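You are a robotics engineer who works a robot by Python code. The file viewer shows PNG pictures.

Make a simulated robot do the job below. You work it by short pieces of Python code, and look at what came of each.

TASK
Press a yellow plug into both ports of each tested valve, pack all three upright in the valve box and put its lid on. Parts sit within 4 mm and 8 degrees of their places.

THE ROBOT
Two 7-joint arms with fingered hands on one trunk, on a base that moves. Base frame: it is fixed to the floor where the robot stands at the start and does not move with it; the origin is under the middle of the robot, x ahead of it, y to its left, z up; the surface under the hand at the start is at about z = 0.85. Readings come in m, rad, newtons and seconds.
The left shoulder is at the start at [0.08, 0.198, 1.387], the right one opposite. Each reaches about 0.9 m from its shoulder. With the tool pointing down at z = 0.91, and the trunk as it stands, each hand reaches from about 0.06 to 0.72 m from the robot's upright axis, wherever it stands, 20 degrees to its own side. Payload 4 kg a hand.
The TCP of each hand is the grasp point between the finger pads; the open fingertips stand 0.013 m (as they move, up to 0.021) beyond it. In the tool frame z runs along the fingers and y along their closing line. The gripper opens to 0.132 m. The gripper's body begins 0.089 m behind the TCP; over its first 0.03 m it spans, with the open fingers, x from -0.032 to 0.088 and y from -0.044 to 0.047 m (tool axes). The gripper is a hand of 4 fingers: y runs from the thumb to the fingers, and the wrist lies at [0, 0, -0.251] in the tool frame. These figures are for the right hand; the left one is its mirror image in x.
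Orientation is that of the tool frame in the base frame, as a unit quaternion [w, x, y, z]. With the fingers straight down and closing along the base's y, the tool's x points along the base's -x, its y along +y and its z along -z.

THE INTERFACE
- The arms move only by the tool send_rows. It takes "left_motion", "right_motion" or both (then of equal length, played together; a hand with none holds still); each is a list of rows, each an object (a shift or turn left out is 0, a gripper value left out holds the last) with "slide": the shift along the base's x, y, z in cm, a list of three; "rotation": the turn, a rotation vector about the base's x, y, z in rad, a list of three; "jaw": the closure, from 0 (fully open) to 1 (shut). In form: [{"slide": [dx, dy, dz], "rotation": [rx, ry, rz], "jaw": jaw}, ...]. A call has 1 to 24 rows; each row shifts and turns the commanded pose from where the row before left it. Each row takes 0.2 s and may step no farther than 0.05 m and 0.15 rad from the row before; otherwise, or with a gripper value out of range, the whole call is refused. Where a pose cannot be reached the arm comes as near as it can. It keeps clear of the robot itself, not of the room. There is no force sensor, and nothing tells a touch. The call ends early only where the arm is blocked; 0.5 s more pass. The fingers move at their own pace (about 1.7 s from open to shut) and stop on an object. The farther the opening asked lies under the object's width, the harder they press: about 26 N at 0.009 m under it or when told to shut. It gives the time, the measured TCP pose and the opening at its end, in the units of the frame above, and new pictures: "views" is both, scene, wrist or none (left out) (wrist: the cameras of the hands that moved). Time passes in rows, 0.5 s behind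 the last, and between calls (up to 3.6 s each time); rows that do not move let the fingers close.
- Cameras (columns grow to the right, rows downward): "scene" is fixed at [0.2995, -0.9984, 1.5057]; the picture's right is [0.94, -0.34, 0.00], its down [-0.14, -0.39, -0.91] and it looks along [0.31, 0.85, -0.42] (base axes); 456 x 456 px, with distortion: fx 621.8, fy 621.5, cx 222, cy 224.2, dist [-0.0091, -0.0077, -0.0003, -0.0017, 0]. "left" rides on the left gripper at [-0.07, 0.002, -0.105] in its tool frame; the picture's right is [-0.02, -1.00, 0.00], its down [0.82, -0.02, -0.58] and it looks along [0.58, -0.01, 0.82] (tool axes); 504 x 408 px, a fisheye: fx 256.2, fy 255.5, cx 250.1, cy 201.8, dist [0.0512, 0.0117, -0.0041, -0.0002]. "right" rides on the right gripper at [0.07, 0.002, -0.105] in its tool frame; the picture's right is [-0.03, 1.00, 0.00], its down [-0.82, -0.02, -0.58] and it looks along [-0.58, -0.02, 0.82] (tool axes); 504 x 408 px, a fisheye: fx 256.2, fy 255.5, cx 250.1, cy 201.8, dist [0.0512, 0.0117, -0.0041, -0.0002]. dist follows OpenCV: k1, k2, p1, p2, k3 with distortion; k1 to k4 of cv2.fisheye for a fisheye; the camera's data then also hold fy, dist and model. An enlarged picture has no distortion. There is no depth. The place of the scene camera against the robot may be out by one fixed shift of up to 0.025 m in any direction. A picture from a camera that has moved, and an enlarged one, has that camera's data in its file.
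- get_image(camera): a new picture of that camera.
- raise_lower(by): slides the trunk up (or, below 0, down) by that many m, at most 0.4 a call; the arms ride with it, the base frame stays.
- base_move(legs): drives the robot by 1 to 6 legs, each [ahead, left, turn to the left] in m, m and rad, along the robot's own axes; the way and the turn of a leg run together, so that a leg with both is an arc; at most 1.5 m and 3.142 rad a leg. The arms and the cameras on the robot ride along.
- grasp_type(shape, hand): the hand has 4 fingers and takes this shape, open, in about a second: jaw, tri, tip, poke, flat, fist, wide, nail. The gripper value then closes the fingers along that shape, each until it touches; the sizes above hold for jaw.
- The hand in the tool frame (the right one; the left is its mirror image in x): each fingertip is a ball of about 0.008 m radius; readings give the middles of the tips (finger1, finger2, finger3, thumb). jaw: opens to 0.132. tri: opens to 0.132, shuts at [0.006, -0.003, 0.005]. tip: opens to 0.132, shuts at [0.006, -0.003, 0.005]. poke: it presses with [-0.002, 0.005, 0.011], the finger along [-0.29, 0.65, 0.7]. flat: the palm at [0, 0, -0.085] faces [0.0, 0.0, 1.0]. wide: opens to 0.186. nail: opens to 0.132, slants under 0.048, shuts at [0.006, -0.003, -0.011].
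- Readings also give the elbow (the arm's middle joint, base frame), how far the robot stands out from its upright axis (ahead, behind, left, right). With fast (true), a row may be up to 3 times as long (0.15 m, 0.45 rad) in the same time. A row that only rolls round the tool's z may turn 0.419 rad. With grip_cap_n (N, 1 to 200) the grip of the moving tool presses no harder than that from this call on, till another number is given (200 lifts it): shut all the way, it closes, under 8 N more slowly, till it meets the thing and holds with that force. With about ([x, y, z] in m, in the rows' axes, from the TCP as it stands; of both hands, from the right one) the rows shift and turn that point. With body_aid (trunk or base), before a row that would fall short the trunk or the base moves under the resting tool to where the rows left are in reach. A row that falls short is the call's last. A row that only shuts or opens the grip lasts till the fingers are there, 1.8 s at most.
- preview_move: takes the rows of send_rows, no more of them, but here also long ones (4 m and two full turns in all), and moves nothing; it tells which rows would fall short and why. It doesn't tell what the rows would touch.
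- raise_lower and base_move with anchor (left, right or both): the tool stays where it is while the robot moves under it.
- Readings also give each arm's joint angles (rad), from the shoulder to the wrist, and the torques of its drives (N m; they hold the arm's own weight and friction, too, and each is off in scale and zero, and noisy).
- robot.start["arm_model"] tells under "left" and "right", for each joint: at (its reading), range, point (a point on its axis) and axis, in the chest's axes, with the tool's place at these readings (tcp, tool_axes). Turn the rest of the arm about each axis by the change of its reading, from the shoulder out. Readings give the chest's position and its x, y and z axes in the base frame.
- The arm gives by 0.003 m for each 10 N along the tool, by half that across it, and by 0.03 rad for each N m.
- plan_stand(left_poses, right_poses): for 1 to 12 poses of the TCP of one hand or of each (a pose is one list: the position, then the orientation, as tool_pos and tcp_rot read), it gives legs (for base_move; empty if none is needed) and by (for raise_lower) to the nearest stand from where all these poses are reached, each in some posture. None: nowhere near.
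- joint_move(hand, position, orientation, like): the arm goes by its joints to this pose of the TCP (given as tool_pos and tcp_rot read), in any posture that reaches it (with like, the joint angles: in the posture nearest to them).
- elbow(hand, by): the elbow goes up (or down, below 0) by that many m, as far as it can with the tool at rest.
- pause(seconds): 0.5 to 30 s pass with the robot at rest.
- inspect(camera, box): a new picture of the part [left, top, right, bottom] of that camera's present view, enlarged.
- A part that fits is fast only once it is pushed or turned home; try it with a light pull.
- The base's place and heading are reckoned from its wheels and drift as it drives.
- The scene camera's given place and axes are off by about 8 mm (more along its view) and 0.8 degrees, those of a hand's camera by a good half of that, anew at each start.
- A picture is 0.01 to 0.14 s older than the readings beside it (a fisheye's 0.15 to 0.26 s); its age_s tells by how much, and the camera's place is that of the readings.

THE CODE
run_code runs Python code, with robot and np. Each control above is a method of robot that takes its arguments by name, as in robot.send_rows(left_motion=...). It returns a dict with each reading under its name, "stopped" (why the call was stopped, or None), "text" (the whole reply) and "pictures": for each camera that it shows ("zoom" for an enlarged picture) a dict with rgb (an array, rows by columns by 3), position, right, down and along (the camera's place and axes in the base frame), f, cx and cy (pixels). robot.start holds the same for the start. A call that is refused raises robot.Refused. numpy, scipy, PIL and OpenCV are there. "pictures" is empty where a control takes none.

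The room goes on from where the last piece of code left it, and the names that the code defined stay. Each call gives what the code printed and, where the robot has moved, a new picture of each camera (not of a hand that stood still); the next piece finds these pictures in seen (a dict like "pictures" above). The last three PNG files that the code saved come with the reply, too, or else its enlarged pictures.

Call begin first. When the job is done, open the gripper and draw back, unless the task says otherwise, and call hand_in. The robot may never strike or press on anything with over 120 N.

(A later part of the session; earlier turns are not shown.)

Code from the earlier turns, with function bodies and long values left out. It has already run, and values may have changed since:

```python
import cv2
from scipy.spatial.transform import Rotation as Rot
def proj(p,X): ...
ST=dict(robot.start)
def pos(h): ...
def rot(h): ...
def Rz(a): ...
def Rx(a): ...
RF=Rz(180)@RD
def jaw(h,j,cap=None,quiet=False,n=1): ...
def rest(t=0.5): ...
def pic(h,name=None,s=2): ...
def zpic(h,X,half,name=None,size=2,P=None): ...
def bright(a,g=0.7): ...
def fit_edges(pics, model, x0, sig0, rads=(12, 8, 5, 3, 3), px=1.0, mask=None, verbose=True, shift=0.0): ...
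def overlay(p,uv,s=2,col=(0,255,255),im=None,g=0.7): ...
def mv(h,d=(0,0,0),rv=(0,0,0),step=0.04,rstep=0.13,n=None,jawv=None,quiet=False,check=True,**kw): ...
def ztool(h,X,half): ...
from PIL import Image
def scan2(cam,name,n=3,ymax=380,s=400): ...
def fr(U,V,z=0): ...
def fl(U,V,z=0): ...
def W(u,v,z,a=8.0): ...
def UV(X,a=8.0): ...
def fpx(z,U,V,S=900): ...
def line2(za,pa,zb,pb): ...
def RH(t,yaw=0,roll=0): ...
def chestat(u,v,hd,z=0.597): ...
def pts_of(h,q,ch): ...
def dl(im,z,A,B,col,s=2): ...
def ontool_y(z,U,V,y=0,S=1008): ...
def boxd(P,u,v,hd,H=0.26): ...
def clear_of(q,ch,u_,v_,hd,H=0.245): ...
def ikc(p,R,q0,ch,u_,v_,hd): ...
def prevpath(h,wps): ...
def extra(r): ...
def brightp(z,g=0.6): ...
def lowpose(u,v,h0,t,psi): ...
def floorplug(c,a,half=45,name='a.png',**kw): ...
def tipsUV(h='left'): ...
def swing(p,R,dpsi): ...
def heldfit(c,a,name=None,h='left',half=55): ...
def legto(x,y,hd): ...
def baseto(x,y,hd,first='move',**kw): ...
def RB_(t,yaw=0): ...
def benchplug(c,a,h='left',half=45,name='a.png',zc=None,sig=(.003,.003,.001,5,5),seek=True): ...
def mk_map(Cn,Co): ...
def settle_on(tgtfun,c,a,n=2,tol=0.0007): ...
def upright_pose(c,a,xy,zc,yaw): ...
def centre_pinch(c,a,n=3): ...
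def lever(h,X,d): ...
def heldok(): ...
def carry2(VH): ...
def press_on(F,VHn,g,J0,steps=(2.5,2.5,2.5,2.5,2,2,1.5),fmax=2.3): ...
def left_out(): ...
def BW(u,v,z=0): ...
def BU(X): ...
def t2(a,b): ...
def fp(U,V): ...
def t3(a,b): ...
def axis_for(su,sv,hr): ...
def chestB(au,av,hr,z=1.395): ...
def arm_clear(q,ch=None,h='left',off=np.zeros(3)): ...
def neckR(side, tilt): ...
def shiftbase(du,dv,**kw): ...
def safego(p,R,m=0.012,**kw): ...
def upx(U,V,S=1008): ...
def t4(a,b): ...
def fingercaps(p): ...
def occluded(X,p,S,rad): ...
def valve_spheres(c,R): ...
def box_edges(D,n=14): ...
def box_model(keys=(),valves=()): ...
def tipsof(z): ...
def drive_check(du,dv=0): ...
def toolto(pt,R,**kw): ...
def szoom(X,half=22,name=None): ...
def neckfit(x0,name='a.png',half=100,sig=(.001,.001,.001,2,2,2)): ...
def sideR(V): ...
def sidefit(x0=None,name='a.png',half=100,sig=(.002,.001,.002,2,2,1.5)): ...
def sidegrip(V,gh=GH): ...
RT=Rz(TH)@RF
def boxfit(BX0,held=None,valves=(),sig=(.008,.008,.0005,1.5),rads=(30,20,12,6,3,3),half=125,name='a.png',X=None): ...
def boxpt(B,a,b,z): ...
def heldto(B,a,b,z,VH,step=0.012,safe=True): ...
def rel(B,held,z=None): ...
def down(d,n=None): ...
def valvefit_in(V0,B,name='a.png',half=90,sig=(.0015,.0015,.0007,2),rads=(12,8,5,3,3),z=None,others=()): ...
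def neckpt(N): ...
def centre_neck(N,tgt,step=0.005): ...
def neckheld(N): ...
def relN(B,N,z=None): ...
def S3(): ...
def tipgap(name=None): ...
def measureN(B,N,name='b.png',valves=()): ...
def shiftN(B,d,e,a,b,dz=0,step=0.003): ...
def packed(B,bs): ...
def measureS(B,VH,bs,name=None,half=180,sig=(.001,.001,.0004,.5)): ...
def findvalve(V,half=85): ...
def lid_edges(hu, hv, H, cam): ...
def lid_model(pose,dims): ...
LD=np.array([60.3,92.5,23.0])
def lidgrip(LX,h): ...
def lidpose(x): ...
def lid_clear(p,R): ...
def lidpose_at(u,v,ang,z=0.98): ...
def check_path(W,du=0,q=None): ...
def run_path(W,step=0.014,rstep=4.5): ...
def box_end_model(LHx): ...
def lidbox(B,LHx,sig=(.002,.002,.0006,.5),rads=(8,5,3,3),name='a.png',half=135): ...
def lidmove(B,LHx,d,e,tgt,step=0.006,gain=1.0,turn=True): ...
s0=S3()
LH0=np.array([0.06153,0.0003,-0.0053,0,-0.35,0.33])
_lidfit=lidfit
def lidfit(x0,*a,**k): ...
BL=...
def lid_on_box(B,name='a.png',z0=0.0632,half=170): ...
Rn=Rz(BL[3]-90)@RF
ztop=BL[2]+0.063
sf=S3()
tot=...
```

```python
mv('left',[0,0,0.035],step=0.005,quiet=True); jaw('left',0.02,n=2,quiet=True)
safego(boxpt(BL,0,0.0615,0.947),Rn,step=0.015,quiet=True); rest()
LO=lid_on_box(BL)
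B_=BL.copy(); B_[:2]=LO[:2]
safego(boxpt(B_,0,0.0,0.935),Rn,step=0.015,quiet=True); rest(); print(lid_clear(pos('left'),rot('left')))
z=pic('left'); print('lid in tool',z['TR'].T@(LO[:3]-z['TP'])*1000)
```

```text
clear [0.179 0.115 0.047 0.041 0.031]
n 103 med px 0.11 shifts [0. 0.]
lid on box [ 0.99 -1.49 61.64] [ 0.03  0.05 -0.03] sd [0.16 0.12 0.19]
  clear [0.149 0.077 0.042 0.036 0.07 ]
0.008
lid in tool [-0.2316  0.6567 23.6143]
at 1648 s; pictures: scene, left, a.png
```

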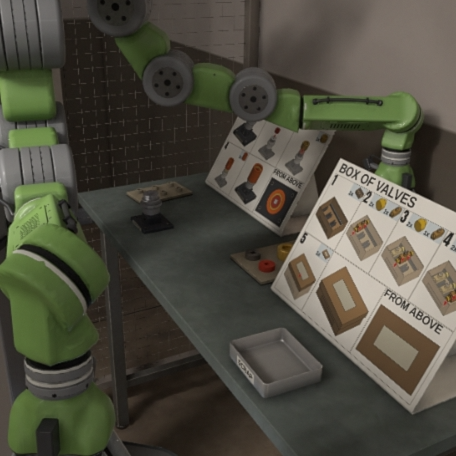

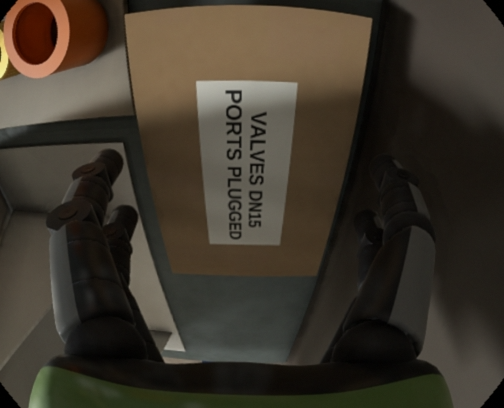

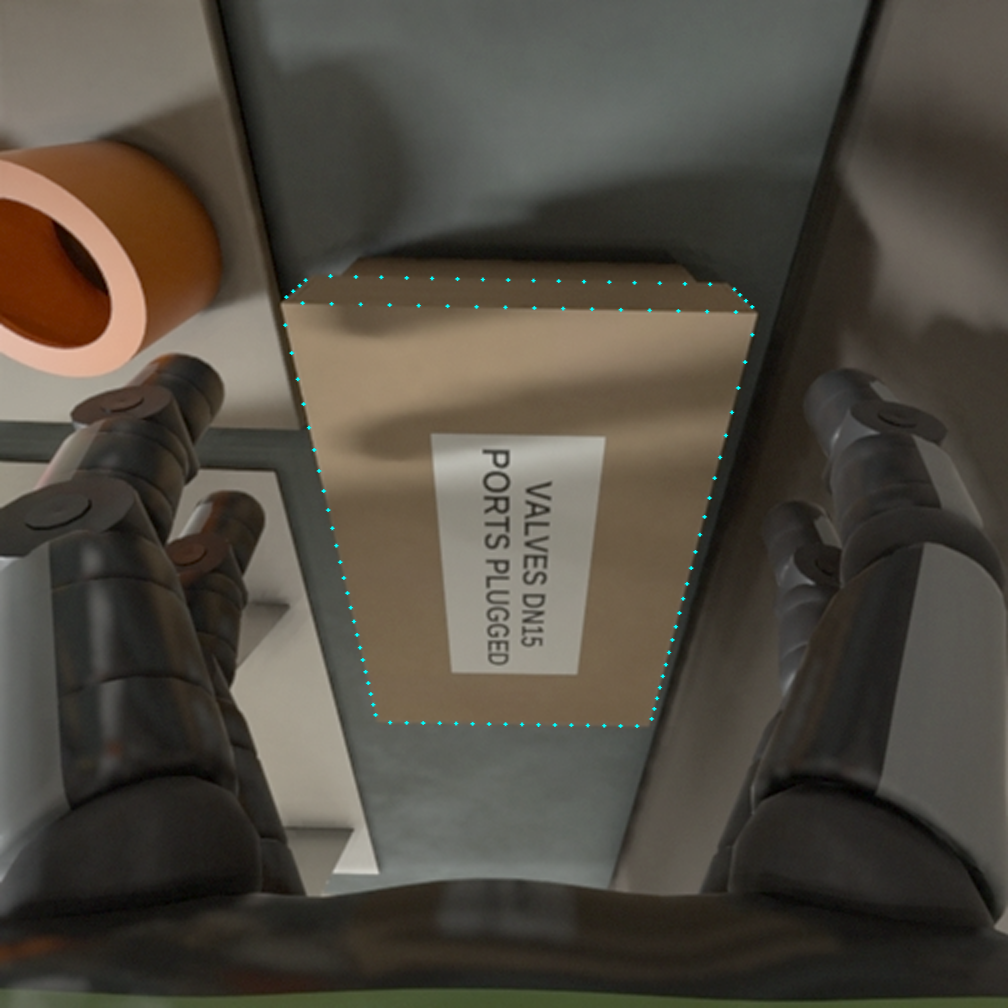

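```python
mv('left',[0,0,-0.027],step=0.005,quiet=True); rest(); print('free',S3(),pic('left')['TP'])
jaw('left',1,cap=15,n=2); rest(2); print(S3(),pic('left')['TP'])
ims=[ztool('left',np.array([0.0,0,0.0]),190)['rgb']]
for k in range(4):
    mv('left',[0,0,0.0012],step=0.0006,quiet=True); rest(); s=S3(); print(k,s,np.round(pic('left')['TP'],4))
    if s>39.5: break
ims.append(ztool('left',np.array([0.0,0,0.0]),190)['rgb'])
Image.fromarray(np.hstack([bright(i,0.7) for i in ims])).resize((1512,756)).save('a.png')
```

```text
free 34.9 [1.0811 0.1149 0.9084]
jaw 1 0.1157 [[-0.0169, 0.0639, 0.0061], [0.0178, 0.0638, 0.006], [0.0175, -0.0647, 0.005], [-0.0178, -0.0661, 0.0062]]
33.3 [1.0811 0.1149 0.9087]
0 35.6 [1.0803 0.114  0.9106]
1 35.7 [1.0813 0.1151 0.911 ]
2 36.8 [1.081  0.1147 0.9129]
3 34.8 [1.0806 0.1154 0.912 ]
at 1658 s; pictures: scene, left, a.png
```

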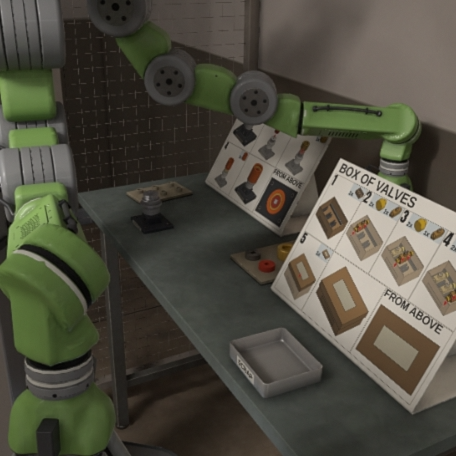

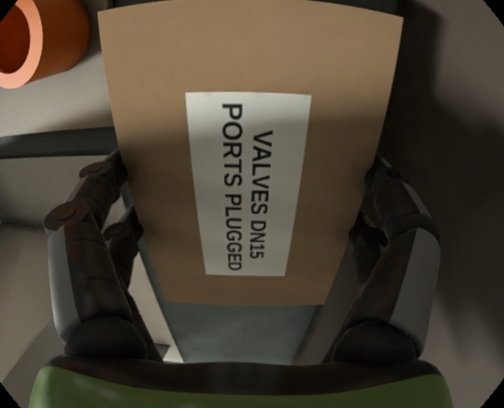

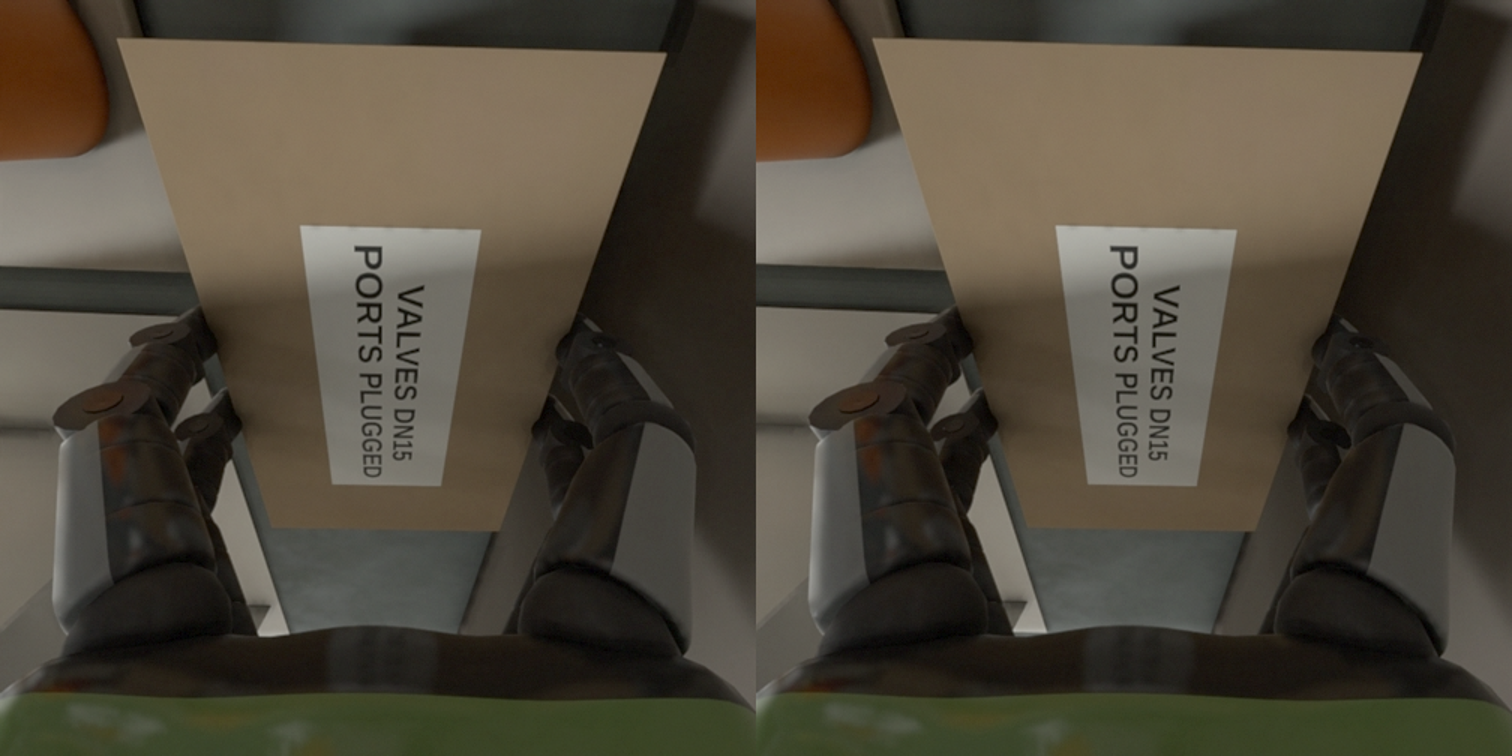

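```python
lidfit=_lidfit
LHc=lidfit([-0.0002,0.0005,-0.0045,0,0,0],name=None,rads=(8,5,3,3))
def lidrel(B,LHx):
    z=pic('left'); c,R=lidpose(LHx); Rb=Rz(B[3]); d=Rb.T@(z['TP']+z['TR']@c-B[:3]); e=np.degrees(Rot.from_matrix(Rb.T@z['TR']@R).as_rotvec()); print('lid',np.round(d*1000,2),np.round(e,2),S3()); return d,e
d,e=lidrel(BL,LHc)
mv('left',Rz(BL[3])@[-d[0]-0.0003,-d[1]+0.0003,0],quiet=True); rest(); d,e=lidrel(BL,LHc); sh=S3()
for k in range(5):
    mv('left',[0,0,-0.0015],step=0.0008,quiet=True); rest(); d,e=lidrel(BL,LHc)
    if S3()<sh-3.5: break
jaw('left',0.02,cap=200,n=2,quiet=True); rest()
mv('left',[0,0,0.015],step=0.004,quiet=True); mv('left',[0,0,0.02],step=0.01,quiet=True)
safego(boxpt(BL,0,0.0615,0.947),Rn,step=0.015,quiet=True); rest()
LO=lid_on_box(BL)
```

```text
lid in tool [-0.11 -0.44 -4.36] [0.06 0.12 0.1 ] sd [0.07 0.25 0.13] [0.33 0.11 0.09] open 0.1146
lid [ 1.5  -0.61 65.32] [-0.16 -0.12 -0.06] 34.8
lid [ 0.73 -0.38 65.99] [-0.14 -0.13 -0.12] 35.0
lid [ 0.46 -0.46 65.94] [-0.14 -0.14 -0.08] 34.9
lid [ 0.73 -0.34 64.15] [-0.15 -0.11 -0.1 ] 35.2
lid [ 0.88  0.89 62.41] [-0.12 -0.07 -0.05] 34.7
lid [ 0.77  0.72 62.21] [-0.12 -0.08 -0.05] 31.2
  clear [0.18  0.117 0.044 0.037 0.028]
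n 104 med px 0.11 shifts [0. 0.]
lid on box [ 0.54 -0.52 62.05] [ 0.07  0.03 -0.1 ] sd [0.16 0.12 0.19]
at 1670 s; pictures: scene, left, a.png
```

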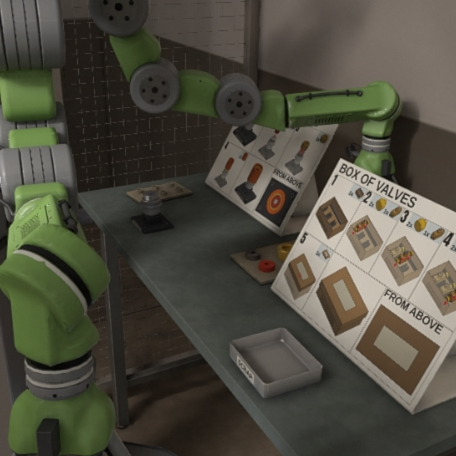

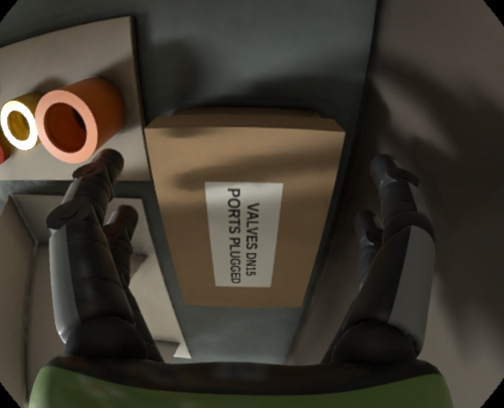

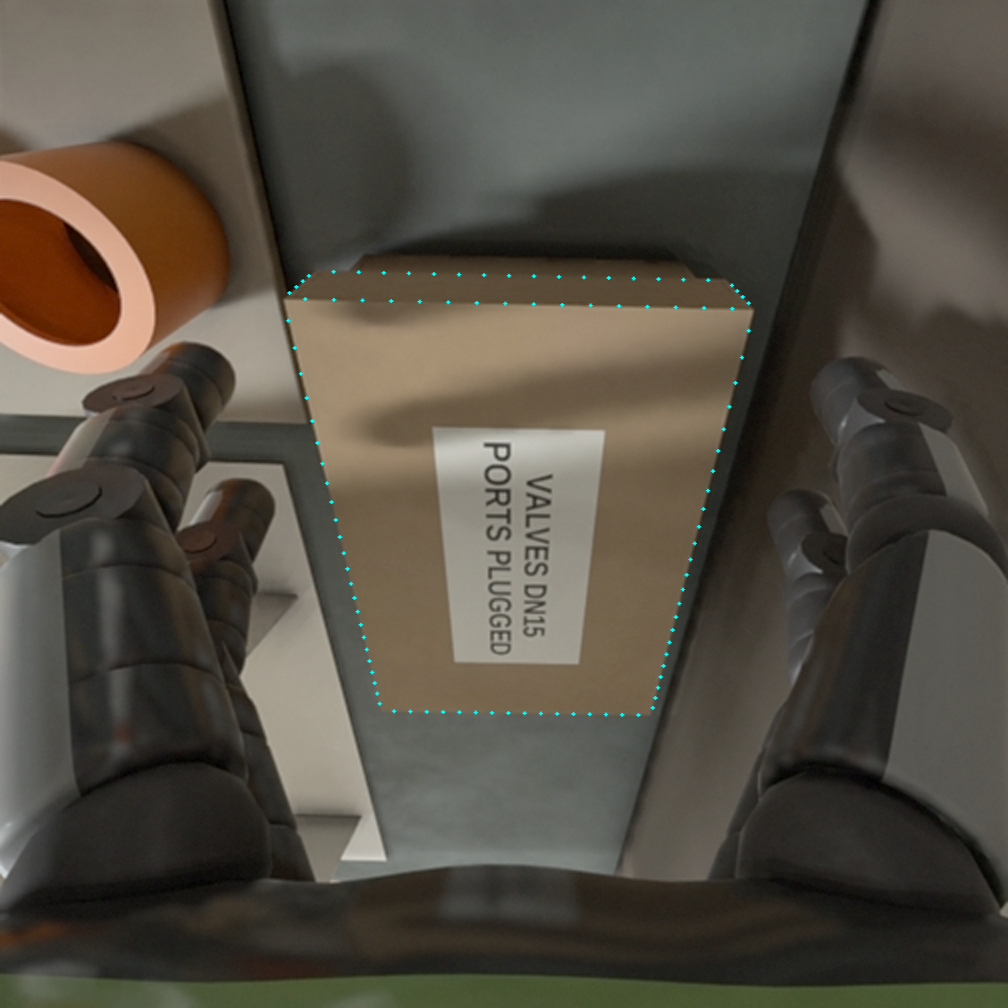

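```python
jaw('left',0.6,n=2,quiet=True)
safego(boxpt(BL,0,0,ztop+0.035),Rn,step=0.015,quiet=True)
safego(boxpt(BL,0,0,ztop+0.019),Rn,step=0.005,quiet=True); rest(); sf=S3(); p0=pic('left')['TP']; print('free',sf,p0)
def labelfit():
    z=pic('left'); return z['TP']
comp=np.zeros(3)
for k in range(14):
    on=S3()<sf-2.5
    mv('left',np.array([0,0,-0.0022])+(BW(-0.0004,0.0002) if on else 0),step=0.001,quiet=True); rest(); s=S3(); tp=pic('left')['TP']
    print(k,s,round((sf-s)/1.35,1),'N',np.round((BU(tp)-BU(p0))*1000,1))
    if s<sf-40: break
rest(1.5); print(S3(),arm_clear(np.array(ST['left_joint angles'])))
```

```text
clear [0.152 0.08  0.045 0.038 0.072]
  clear [0.15  0.077 0.045 0.039 0.072]
free 34.8 [1.079  0.1168 0.9336]
0 34.8 0.0 N [ 1.3 -1.  -2. ]
1 35.0 -0.1 N [ 1.6 -1.9 -3.5]
2 32.1 2.0 N [ 0.9  0.1 -5.4]
3 30.1 3.5 N [ 1.  -0.3 -6.9]
4 25.2 7.1 N [ 0.5 -1.5 -7.3]
5 21.2 10.1 N [ 0.2 -1.2 -7.1]
6 17.2 13.0 N [ 0.9 -1.6 -7.5]
7 13.9 15.5 N [ 0.2 -1.1 -6.8]
8 11.5 17.3 N [ 0.2 -0.7 -7.3]
9 6.9 20.7 N [-0.1 -0.7 -7.4]
10 2.7 23.8 N [-0.6 -0.8 -7.5]
11 -1.3 26.7 N [-0.7 -1.  -7.2]
12 -5.5 29.9 N [ 0.4 -1.9 -7. ]
-5.2 [0.151 0.078 0.044 0.038 0.072]
at 1695 s; pictures: scene, right, left
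```

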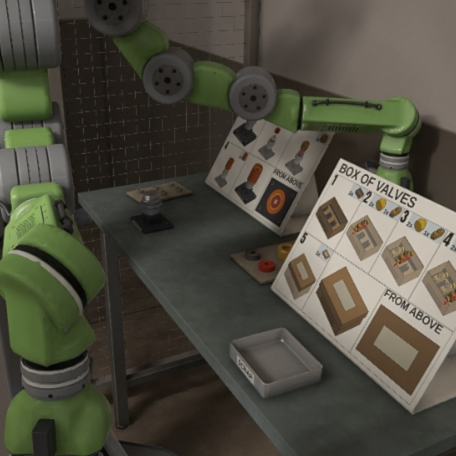

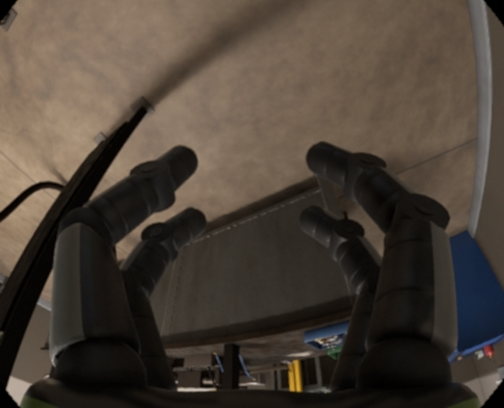

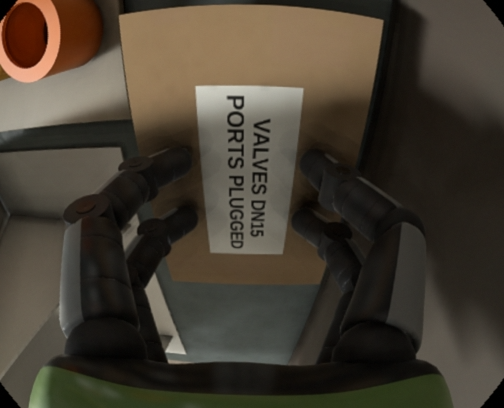

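```python
mv('left',np.array([0,0,0.022])+BW(0.004,-0.002),step=0.003,quiet=True); mv('left',[0,0,0.02],step=0.005,quiet=True); jaw('left',0.02,n=2,quiet=True)
safego(boxpt(BL,0,0.0615,0.947),Rn,step=0.015,quiet=True); rest()
LO=lid_on_box(BL)
safego(boxpt(BL,0,0.0,0.935),Rn,step=0.015,quiet=True); rest()
z=pic('left'); c=z['TR'].T@(LO[:3]-z['TP']); print('lid in tool',c*1000)
mv('left',rot('left')@[0,c[1],c[2]+0.0035],step=0.005,quiet=True); rest(); print('free',S3(),pic('left')['TP'])
jaw('left',1,cap=15,n=2,quiet=True); rest(2)
LHc=lidfit([0,0,-0.0045,0,0,0],name=None,rads=(8,5,3,3)); d,e=lidrel(BL,LHc)
for k in range(4):
    mv('left',[0,0,0.0011],step=0.0006,quiet=True); rest(); d,e=lidrel(BL,LHc)
    if S3()>39 or d[2]>0.0648: break
LHc2=lidfit(LHc,name=None,rads=(8,5,3,3))
```

```text
clear [0.179 0.115 0.047 0.04  0.029]
n 104 med px 0.1 shifts [0. 0.]
lid on box [-0.39 -1.81 62.23] [0.03 0.16 0.07] sd [0.16 0.12 0.19]
  clear [0.15  0.077 0.046 0.039 0.073]
lid in tool [ 1.8673 -0.6738 21.3312]
free 34.8 [1.0782 0.1167 0.9094]
lid in tool [ 0.25 -0.43 -4.14] [-0.08  0.75  0.1 ] sd [0.1  0.26 0.14] [0.34 0.12 0.11] open 0.1148
lid [-0.56  0.76 62.67] [-0.52 -0.04 -0.08] 34.4
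lid [ 0.98 -0.41 63.51] [-0.59  0.03 -0.16] 35.2
lid [-0.29 -0.   64.74] [-0.58  0.02 -0.11] 35.1
lid [-1.32 -1.51 66.16] [-0.6   0.04 -0.09] 35.2
lid in tool [ 0.18 -0.28 -4.19] [-0.2   1.09  0.2 ] sd [0.09 0.26 0.14] [0.34 0.12 0.11] open 0.1147
at 1713 s; pictures: scene, left, a.png
```

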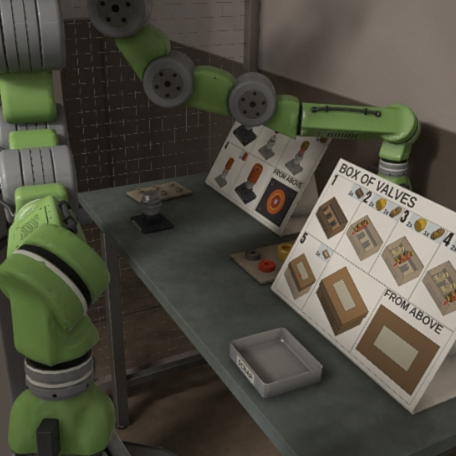

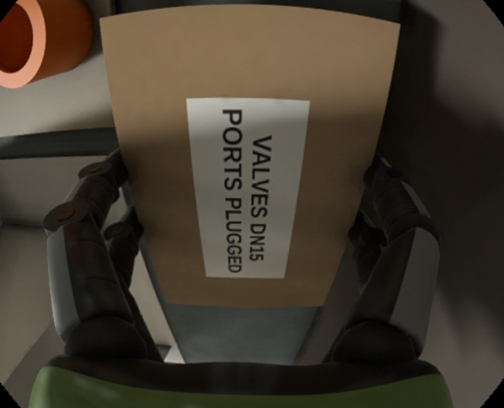

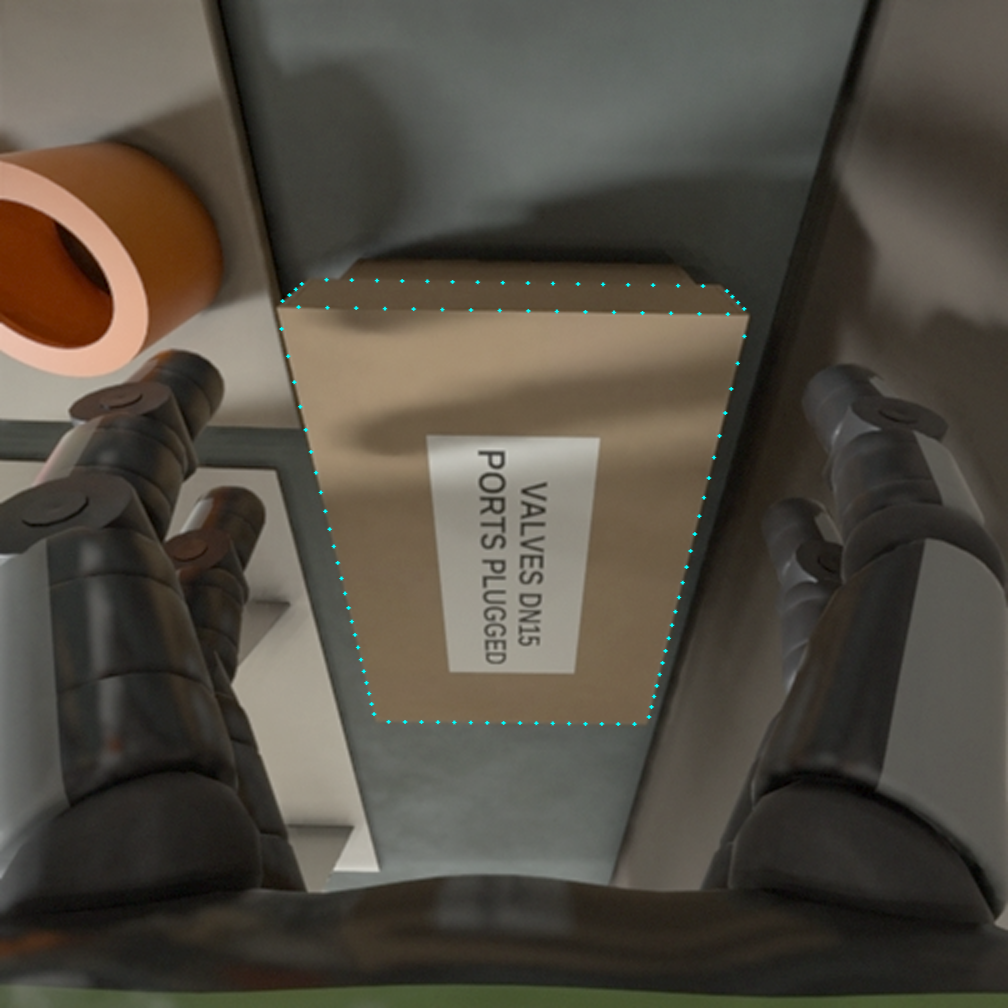

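```python
mv('left',Rz(BL[3])@[0.0005,0.0006,0],quiet=True); rest(); d,e=lidrel(BL,LHc); sh=S3()
for k in range(6):
    mv('left',[0,0,-0.0015],step=0.0008,quiet=True); rest(); d,e=lidrel(BL,LHc)
    if S3()<sh-4: break
jaw('left',0.02,cap=200,n=2,quiet=True); rest()
mv('left',[0,0,0.015],step=0.004,quiet=True); mv('left',[0,0,0.025],step=0.01,quiet=True)
jaw('left',0.6,n=2,quiet=True)
safego(boxpt(BL,0,0,ztop+0.018),Rn,step=0.005,quiet=True); rest(); sf=S3(); n_on=0
for k in range(10):
    on=S3()<sf-2.5; n_on+=on
    mv('left',np.array([0,0,-0.0022])+(BW(-0.0004,0.0004) if on else 0),step=0.001,quiet=True); rest(); s=S3()
    if s<sf-17: break
print('pressed',round((sf-s)/1.35,1),'N')
mv('left',np.array([0,0,0.0022*(n_on+1)])+BW(0.0004,-0.0004)*n_on,step=0.002,quiet=True); mv('left',[0,0,0.02],step=0.005,quiet=True); jaw('left',0.1,n=2,quiet=True)
safego(boxpt(BL,0,0.0615,0.947),Rn,step=0.015,quiet=True); rest()
LO=lid_on_box(BL)
```

```text
lid [-1.32 -1.52 66.12] [-0.6   0.04 -0.09] 35.2
lid [ 0.47 -0.62 64.82] [-0.61 -0.05 -0.13] 35.1
lid [ 0.52 -0.3  63.08] [-0.45 -0.06 -0.08] 34.8
lid [ 0.43 -0.12 62.83] [-0.45 -0.08 -0.09] 30.6
  clear [0.15  0.077 0.044 0.038 0.072]
pressed 15.6 N
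  clear [0.179 0.114 0.048 0.042 0.031]
n 104 med px 0.13 shifts [0. 0.]
lid on box [-0.47 -2.74 62.1 ] [ 0.04  0.04 -0.12] sd [0.16 0.12 0.19]
at 1741 s; pictures: scene, left, a.png
```

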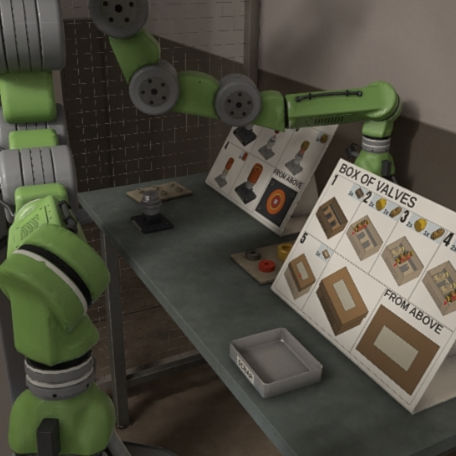

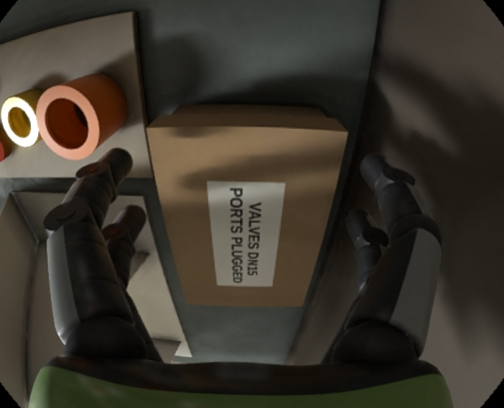

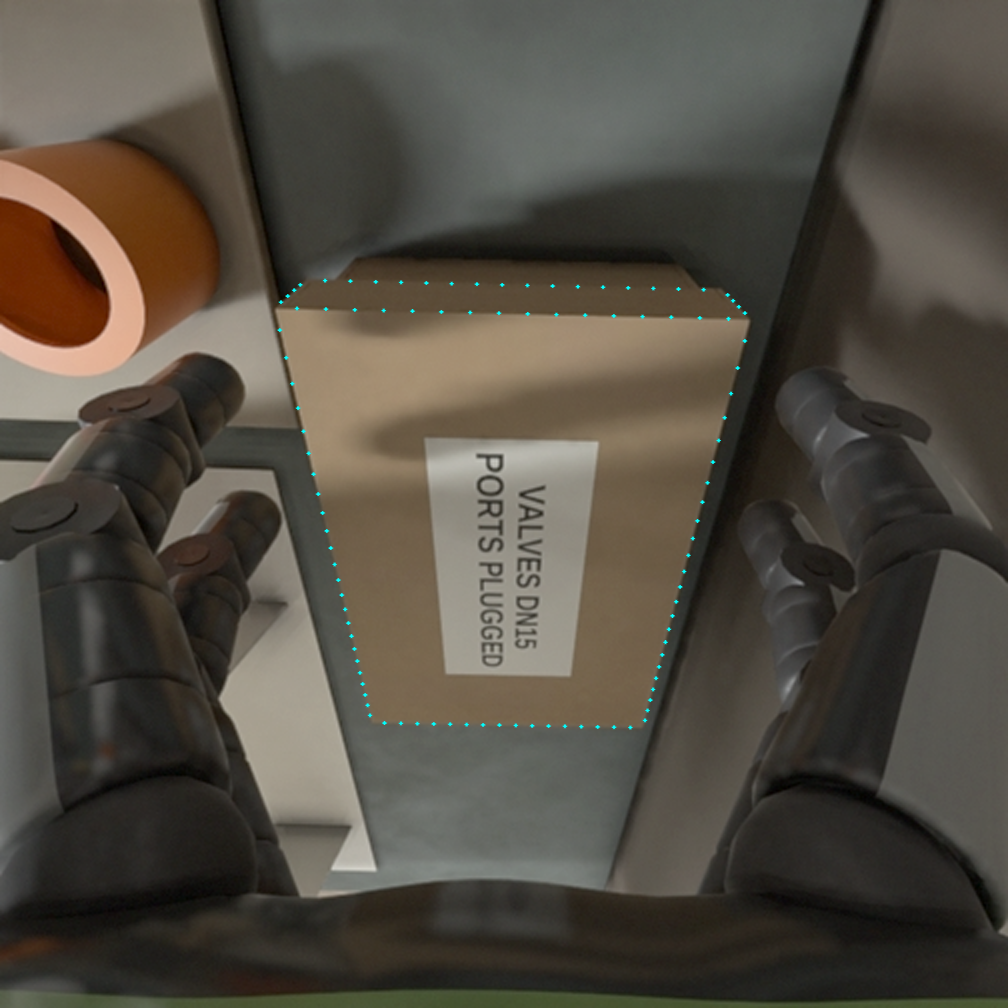

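```python
jaw('left',0.02,n=2,quiet=True); rest()
z=pic('left'); c=z['TR'].T@(LO[:3]-z['TP']); print('lid in tool',c*1000)
mv('left',rot('left')@[c[0]-0.0615,c[1],c[2]+0.004],step=0.005,quiet=True); rest(); print('free',S3())
jaw('left',1,cap=15,n=2,quiet=True); rest(2)
def lid_top_only(x0,name='b.png'):
    # near end face and far edge plus the label, from the hand camera
    return _lidfit(x0,name,sig=(.0015,.0015,.0015,.4,.4,.4),rads=(8,5,3,3))
LH1=lid_top_only([0.0615,0,-0.005,0,0,0])
def lidfit(x0,*a,**k): return np.array(x0)
BL2,_,d,e=lidbox(BL,LH1,sig=(.001,.001,.0002,.3),rads=(8,5,3,3))
```

```text
lid in tool [63.9005  0.5491 33.1637]
free 33.7
lid in tool [62.67 -0.47 -3.72] [ 0.09 -0.    0.1 ] sd [0.14 0.18 0.19] [0.25 0.12 0.13] open 0.1156
n 32 med px 0.21 shifts [0. 0.]
box [ 1.0836 -0.067   0.8511] 1.86 sd [0.18 0.1  0.19] 0.16 | lid top centre [-0.67 -1.62 63.09] near end [-0.48 -1.57 38.78] ang [ 0.12 -0.02 -0.11] S 34.0
at 1748 s; pictures: scene, left, b.png, a.png
```

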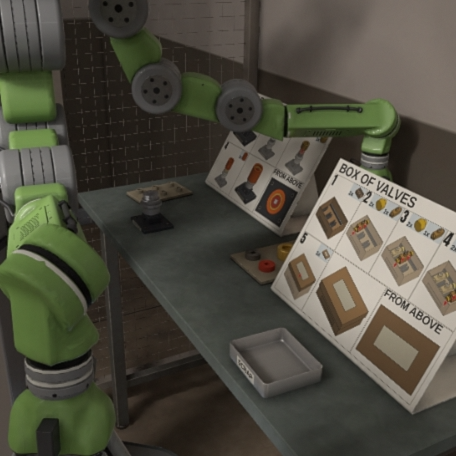

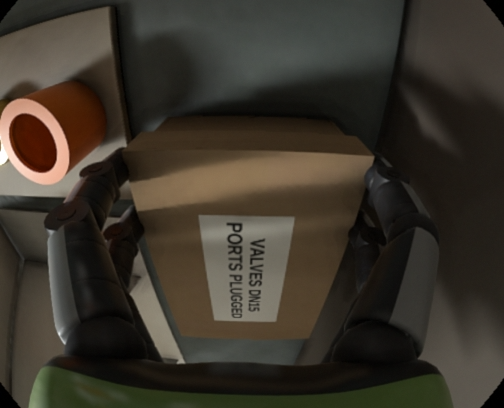

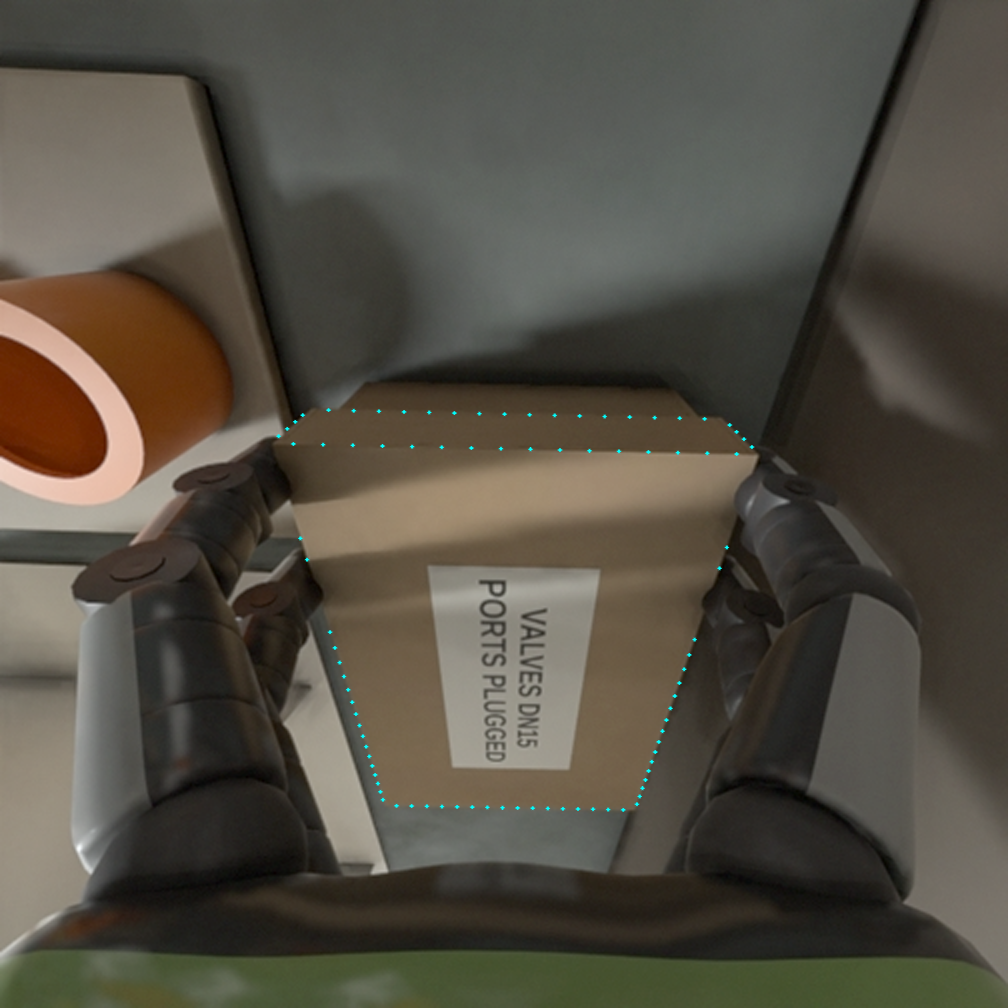

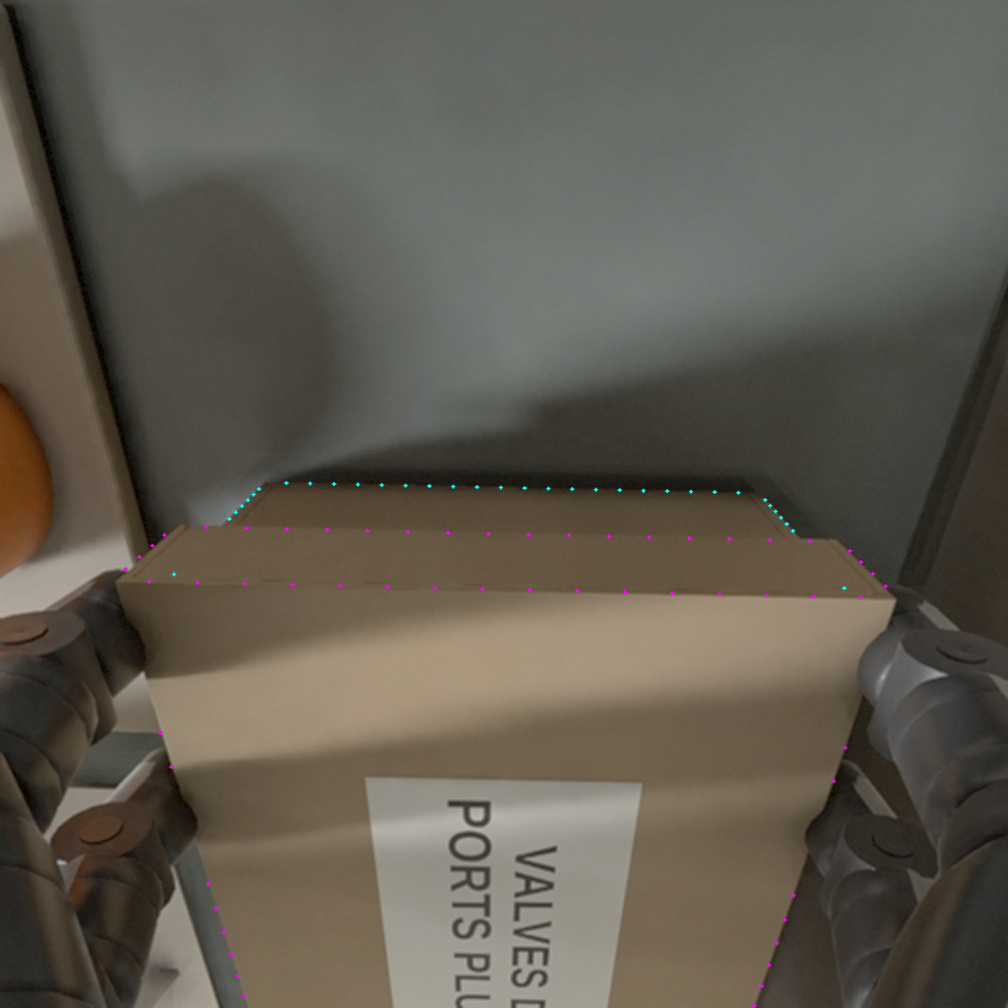

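```python
for k in range(4):
    if max(abs(d[0]),abs(d[1]))<0.00045: break
    mv('left',Rz(BL2[3])@[-d[0]*0.9,-d[1]*0.9,0],step=0.001,quiet=True); rest()
    BL2,_,d,e=lidbox(BL2,LH1,sig=(.001,.001,.0002,.3),rads=(8,5,3,3),name=None)
mv('left',[0,0,-0.0015],step=0.001,quiet=True); rest()
BL2,_,d,e=lidbox(BL2,LH1,sig=(.001,.001,.0002,.3),rads=(8,5,3,3),name=None)
jaw('left',0.02,cap=200,n=2,quiet=True); rest()
LH2=lid_top_only(LH1,None)
BL2,_,d,e=lidbox(BL2,LH2,sig=(.001,.001,.0002,.3),rads=(8,5,3,3),name='b.png')
mv('left',[0,0,0.015],step=0.004,quiet=True); mv('left',[0,0,0.022],step=0.01,quiet=True); rest()
LO=lid_on_box(BL2)
```

```text
n 29 med px 0.1 shifts [0. 0.]
box [ 1.0843 -0.0678  0.8511] 2.0 sd [0.2  0.1  0.19] 0.17 | lid top centre [ 0.44  0.09 62.54] near end [ 0.61  0.14 38.24] ang [ 0.12 -0.01 -0.1 ] S 33.9
n 29 med px 0.11 shifts [0. 0.]
box [ 1.0843 -0.0678  0.8511] 1.99 sd [0.2  0.1  0.19] 0.18 | lid top centre [ 0.51  0.08 62.09] near end [ 0.82  0.12 37.76] ang [ 0.1   0.   -0.19] S 31.0
lid in tool [62.48 -0.65 -4.97] [0.04 0.06 0.13] sd [0.12 0.17 0.15] [0.25 0.1  0.11] open 0.1309
n 29 med px 0.15 shifts [0. 0.]
box [ 1.0838 -0.0677  0.8511] 1.96 sd [0.2  0.1  0.19] 0.18 | lid top centre [ 0.54  0.13 62.74] near end [ 0.79  0.15 38.33] ang [ 0.06  0.1  -0.18] S 33.5
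n 104 med px 0.09 shifts [0. 0.]
lid on box [ 1.21  1.92 61.99] [ 0.03 -0.03  0.02] sd [0.16 0.12 0.19]
at 1755 s; pictures: scene, left, b.png, a.png
```

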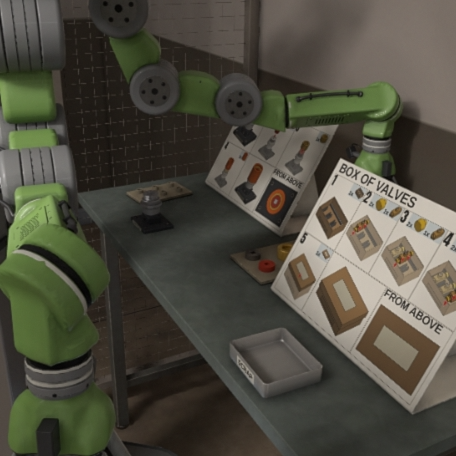

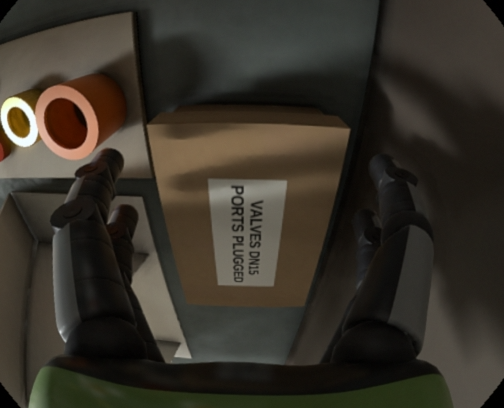

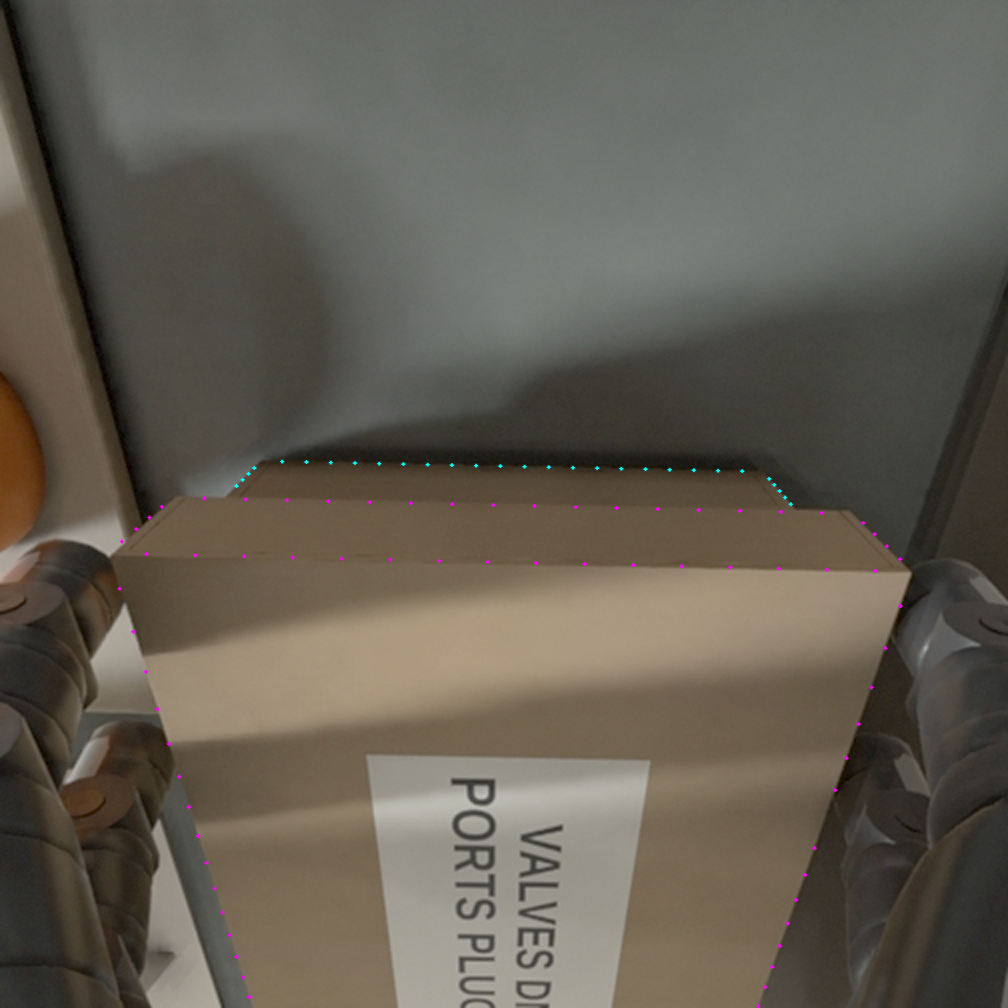

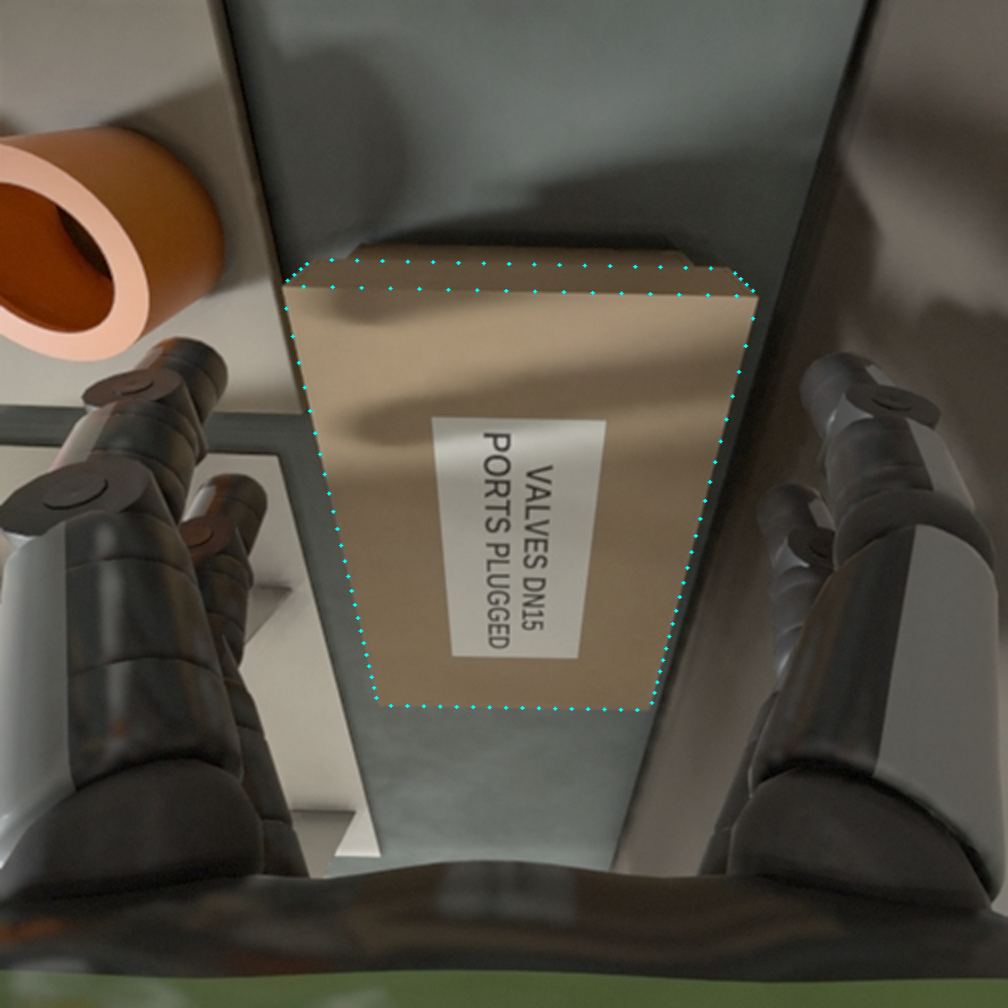

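```python
z=pic('left'); c=z['TR'].T@(LO[:3]-z['TP'])
LH3=_lidfit(np.r_[c,LH2[3:]],None,sig=(.0015,.0015,.0015,.4,.4,.4),rads=(6,4,3,3))
BL3,_,d,e=lidbox(BL2,LH3,sig=(.0015,.0015,.0002,.3),rads=(8,5,3,3),name='b.png')
jaw('left',0.72,quiet=True)
safego(BW(1.07,-0.05,0.975),rot('left'),step=0.02,quiet=True)
safego(BW(1.04,-0.03,0.975),RT,step=0.02,rstep=0.12,quiet=True)
safego(BW(1.005,-0.02,0.97),RT,step=0.02,quiet=True); rest()
z=zpic('left',boxpt(BL3,-0.03,0,0.895),125); Image.fromarray(cv2.resize(bright(z['rgb'],0.7),None,fx=2,fy=2,interpolation=cv2.INTER_CUBIC)).save('a.png')
```

```text
lid in tool [61.77 -0.5  32.27] [0.05 0.02 0.02] sd [0.15 0.17 0.23] [0.3  0.14 0.12] open 0.1309
n 26 med px 0.16 shifts [0. 0.]
box [ 1.0843 -0.0658  0.8511] 1.99 sd [0.29 0.13 0.2 ] 0.18 | lid top centre [ 0.57  0.08 62.05] near end [ 0.61  0.1  37.65] ang [ 0.06 -0.03 -0.01] S 34.0
  clear [0.169 0.098 0.059 0.053 0.078]
  clear [0.206 0.13  0.09  0.064 0.037]
  clear [0.232 0.151 0.086 0.04  0.038]
at 1763 s; pictures: scene, left, b.png, a.png
```

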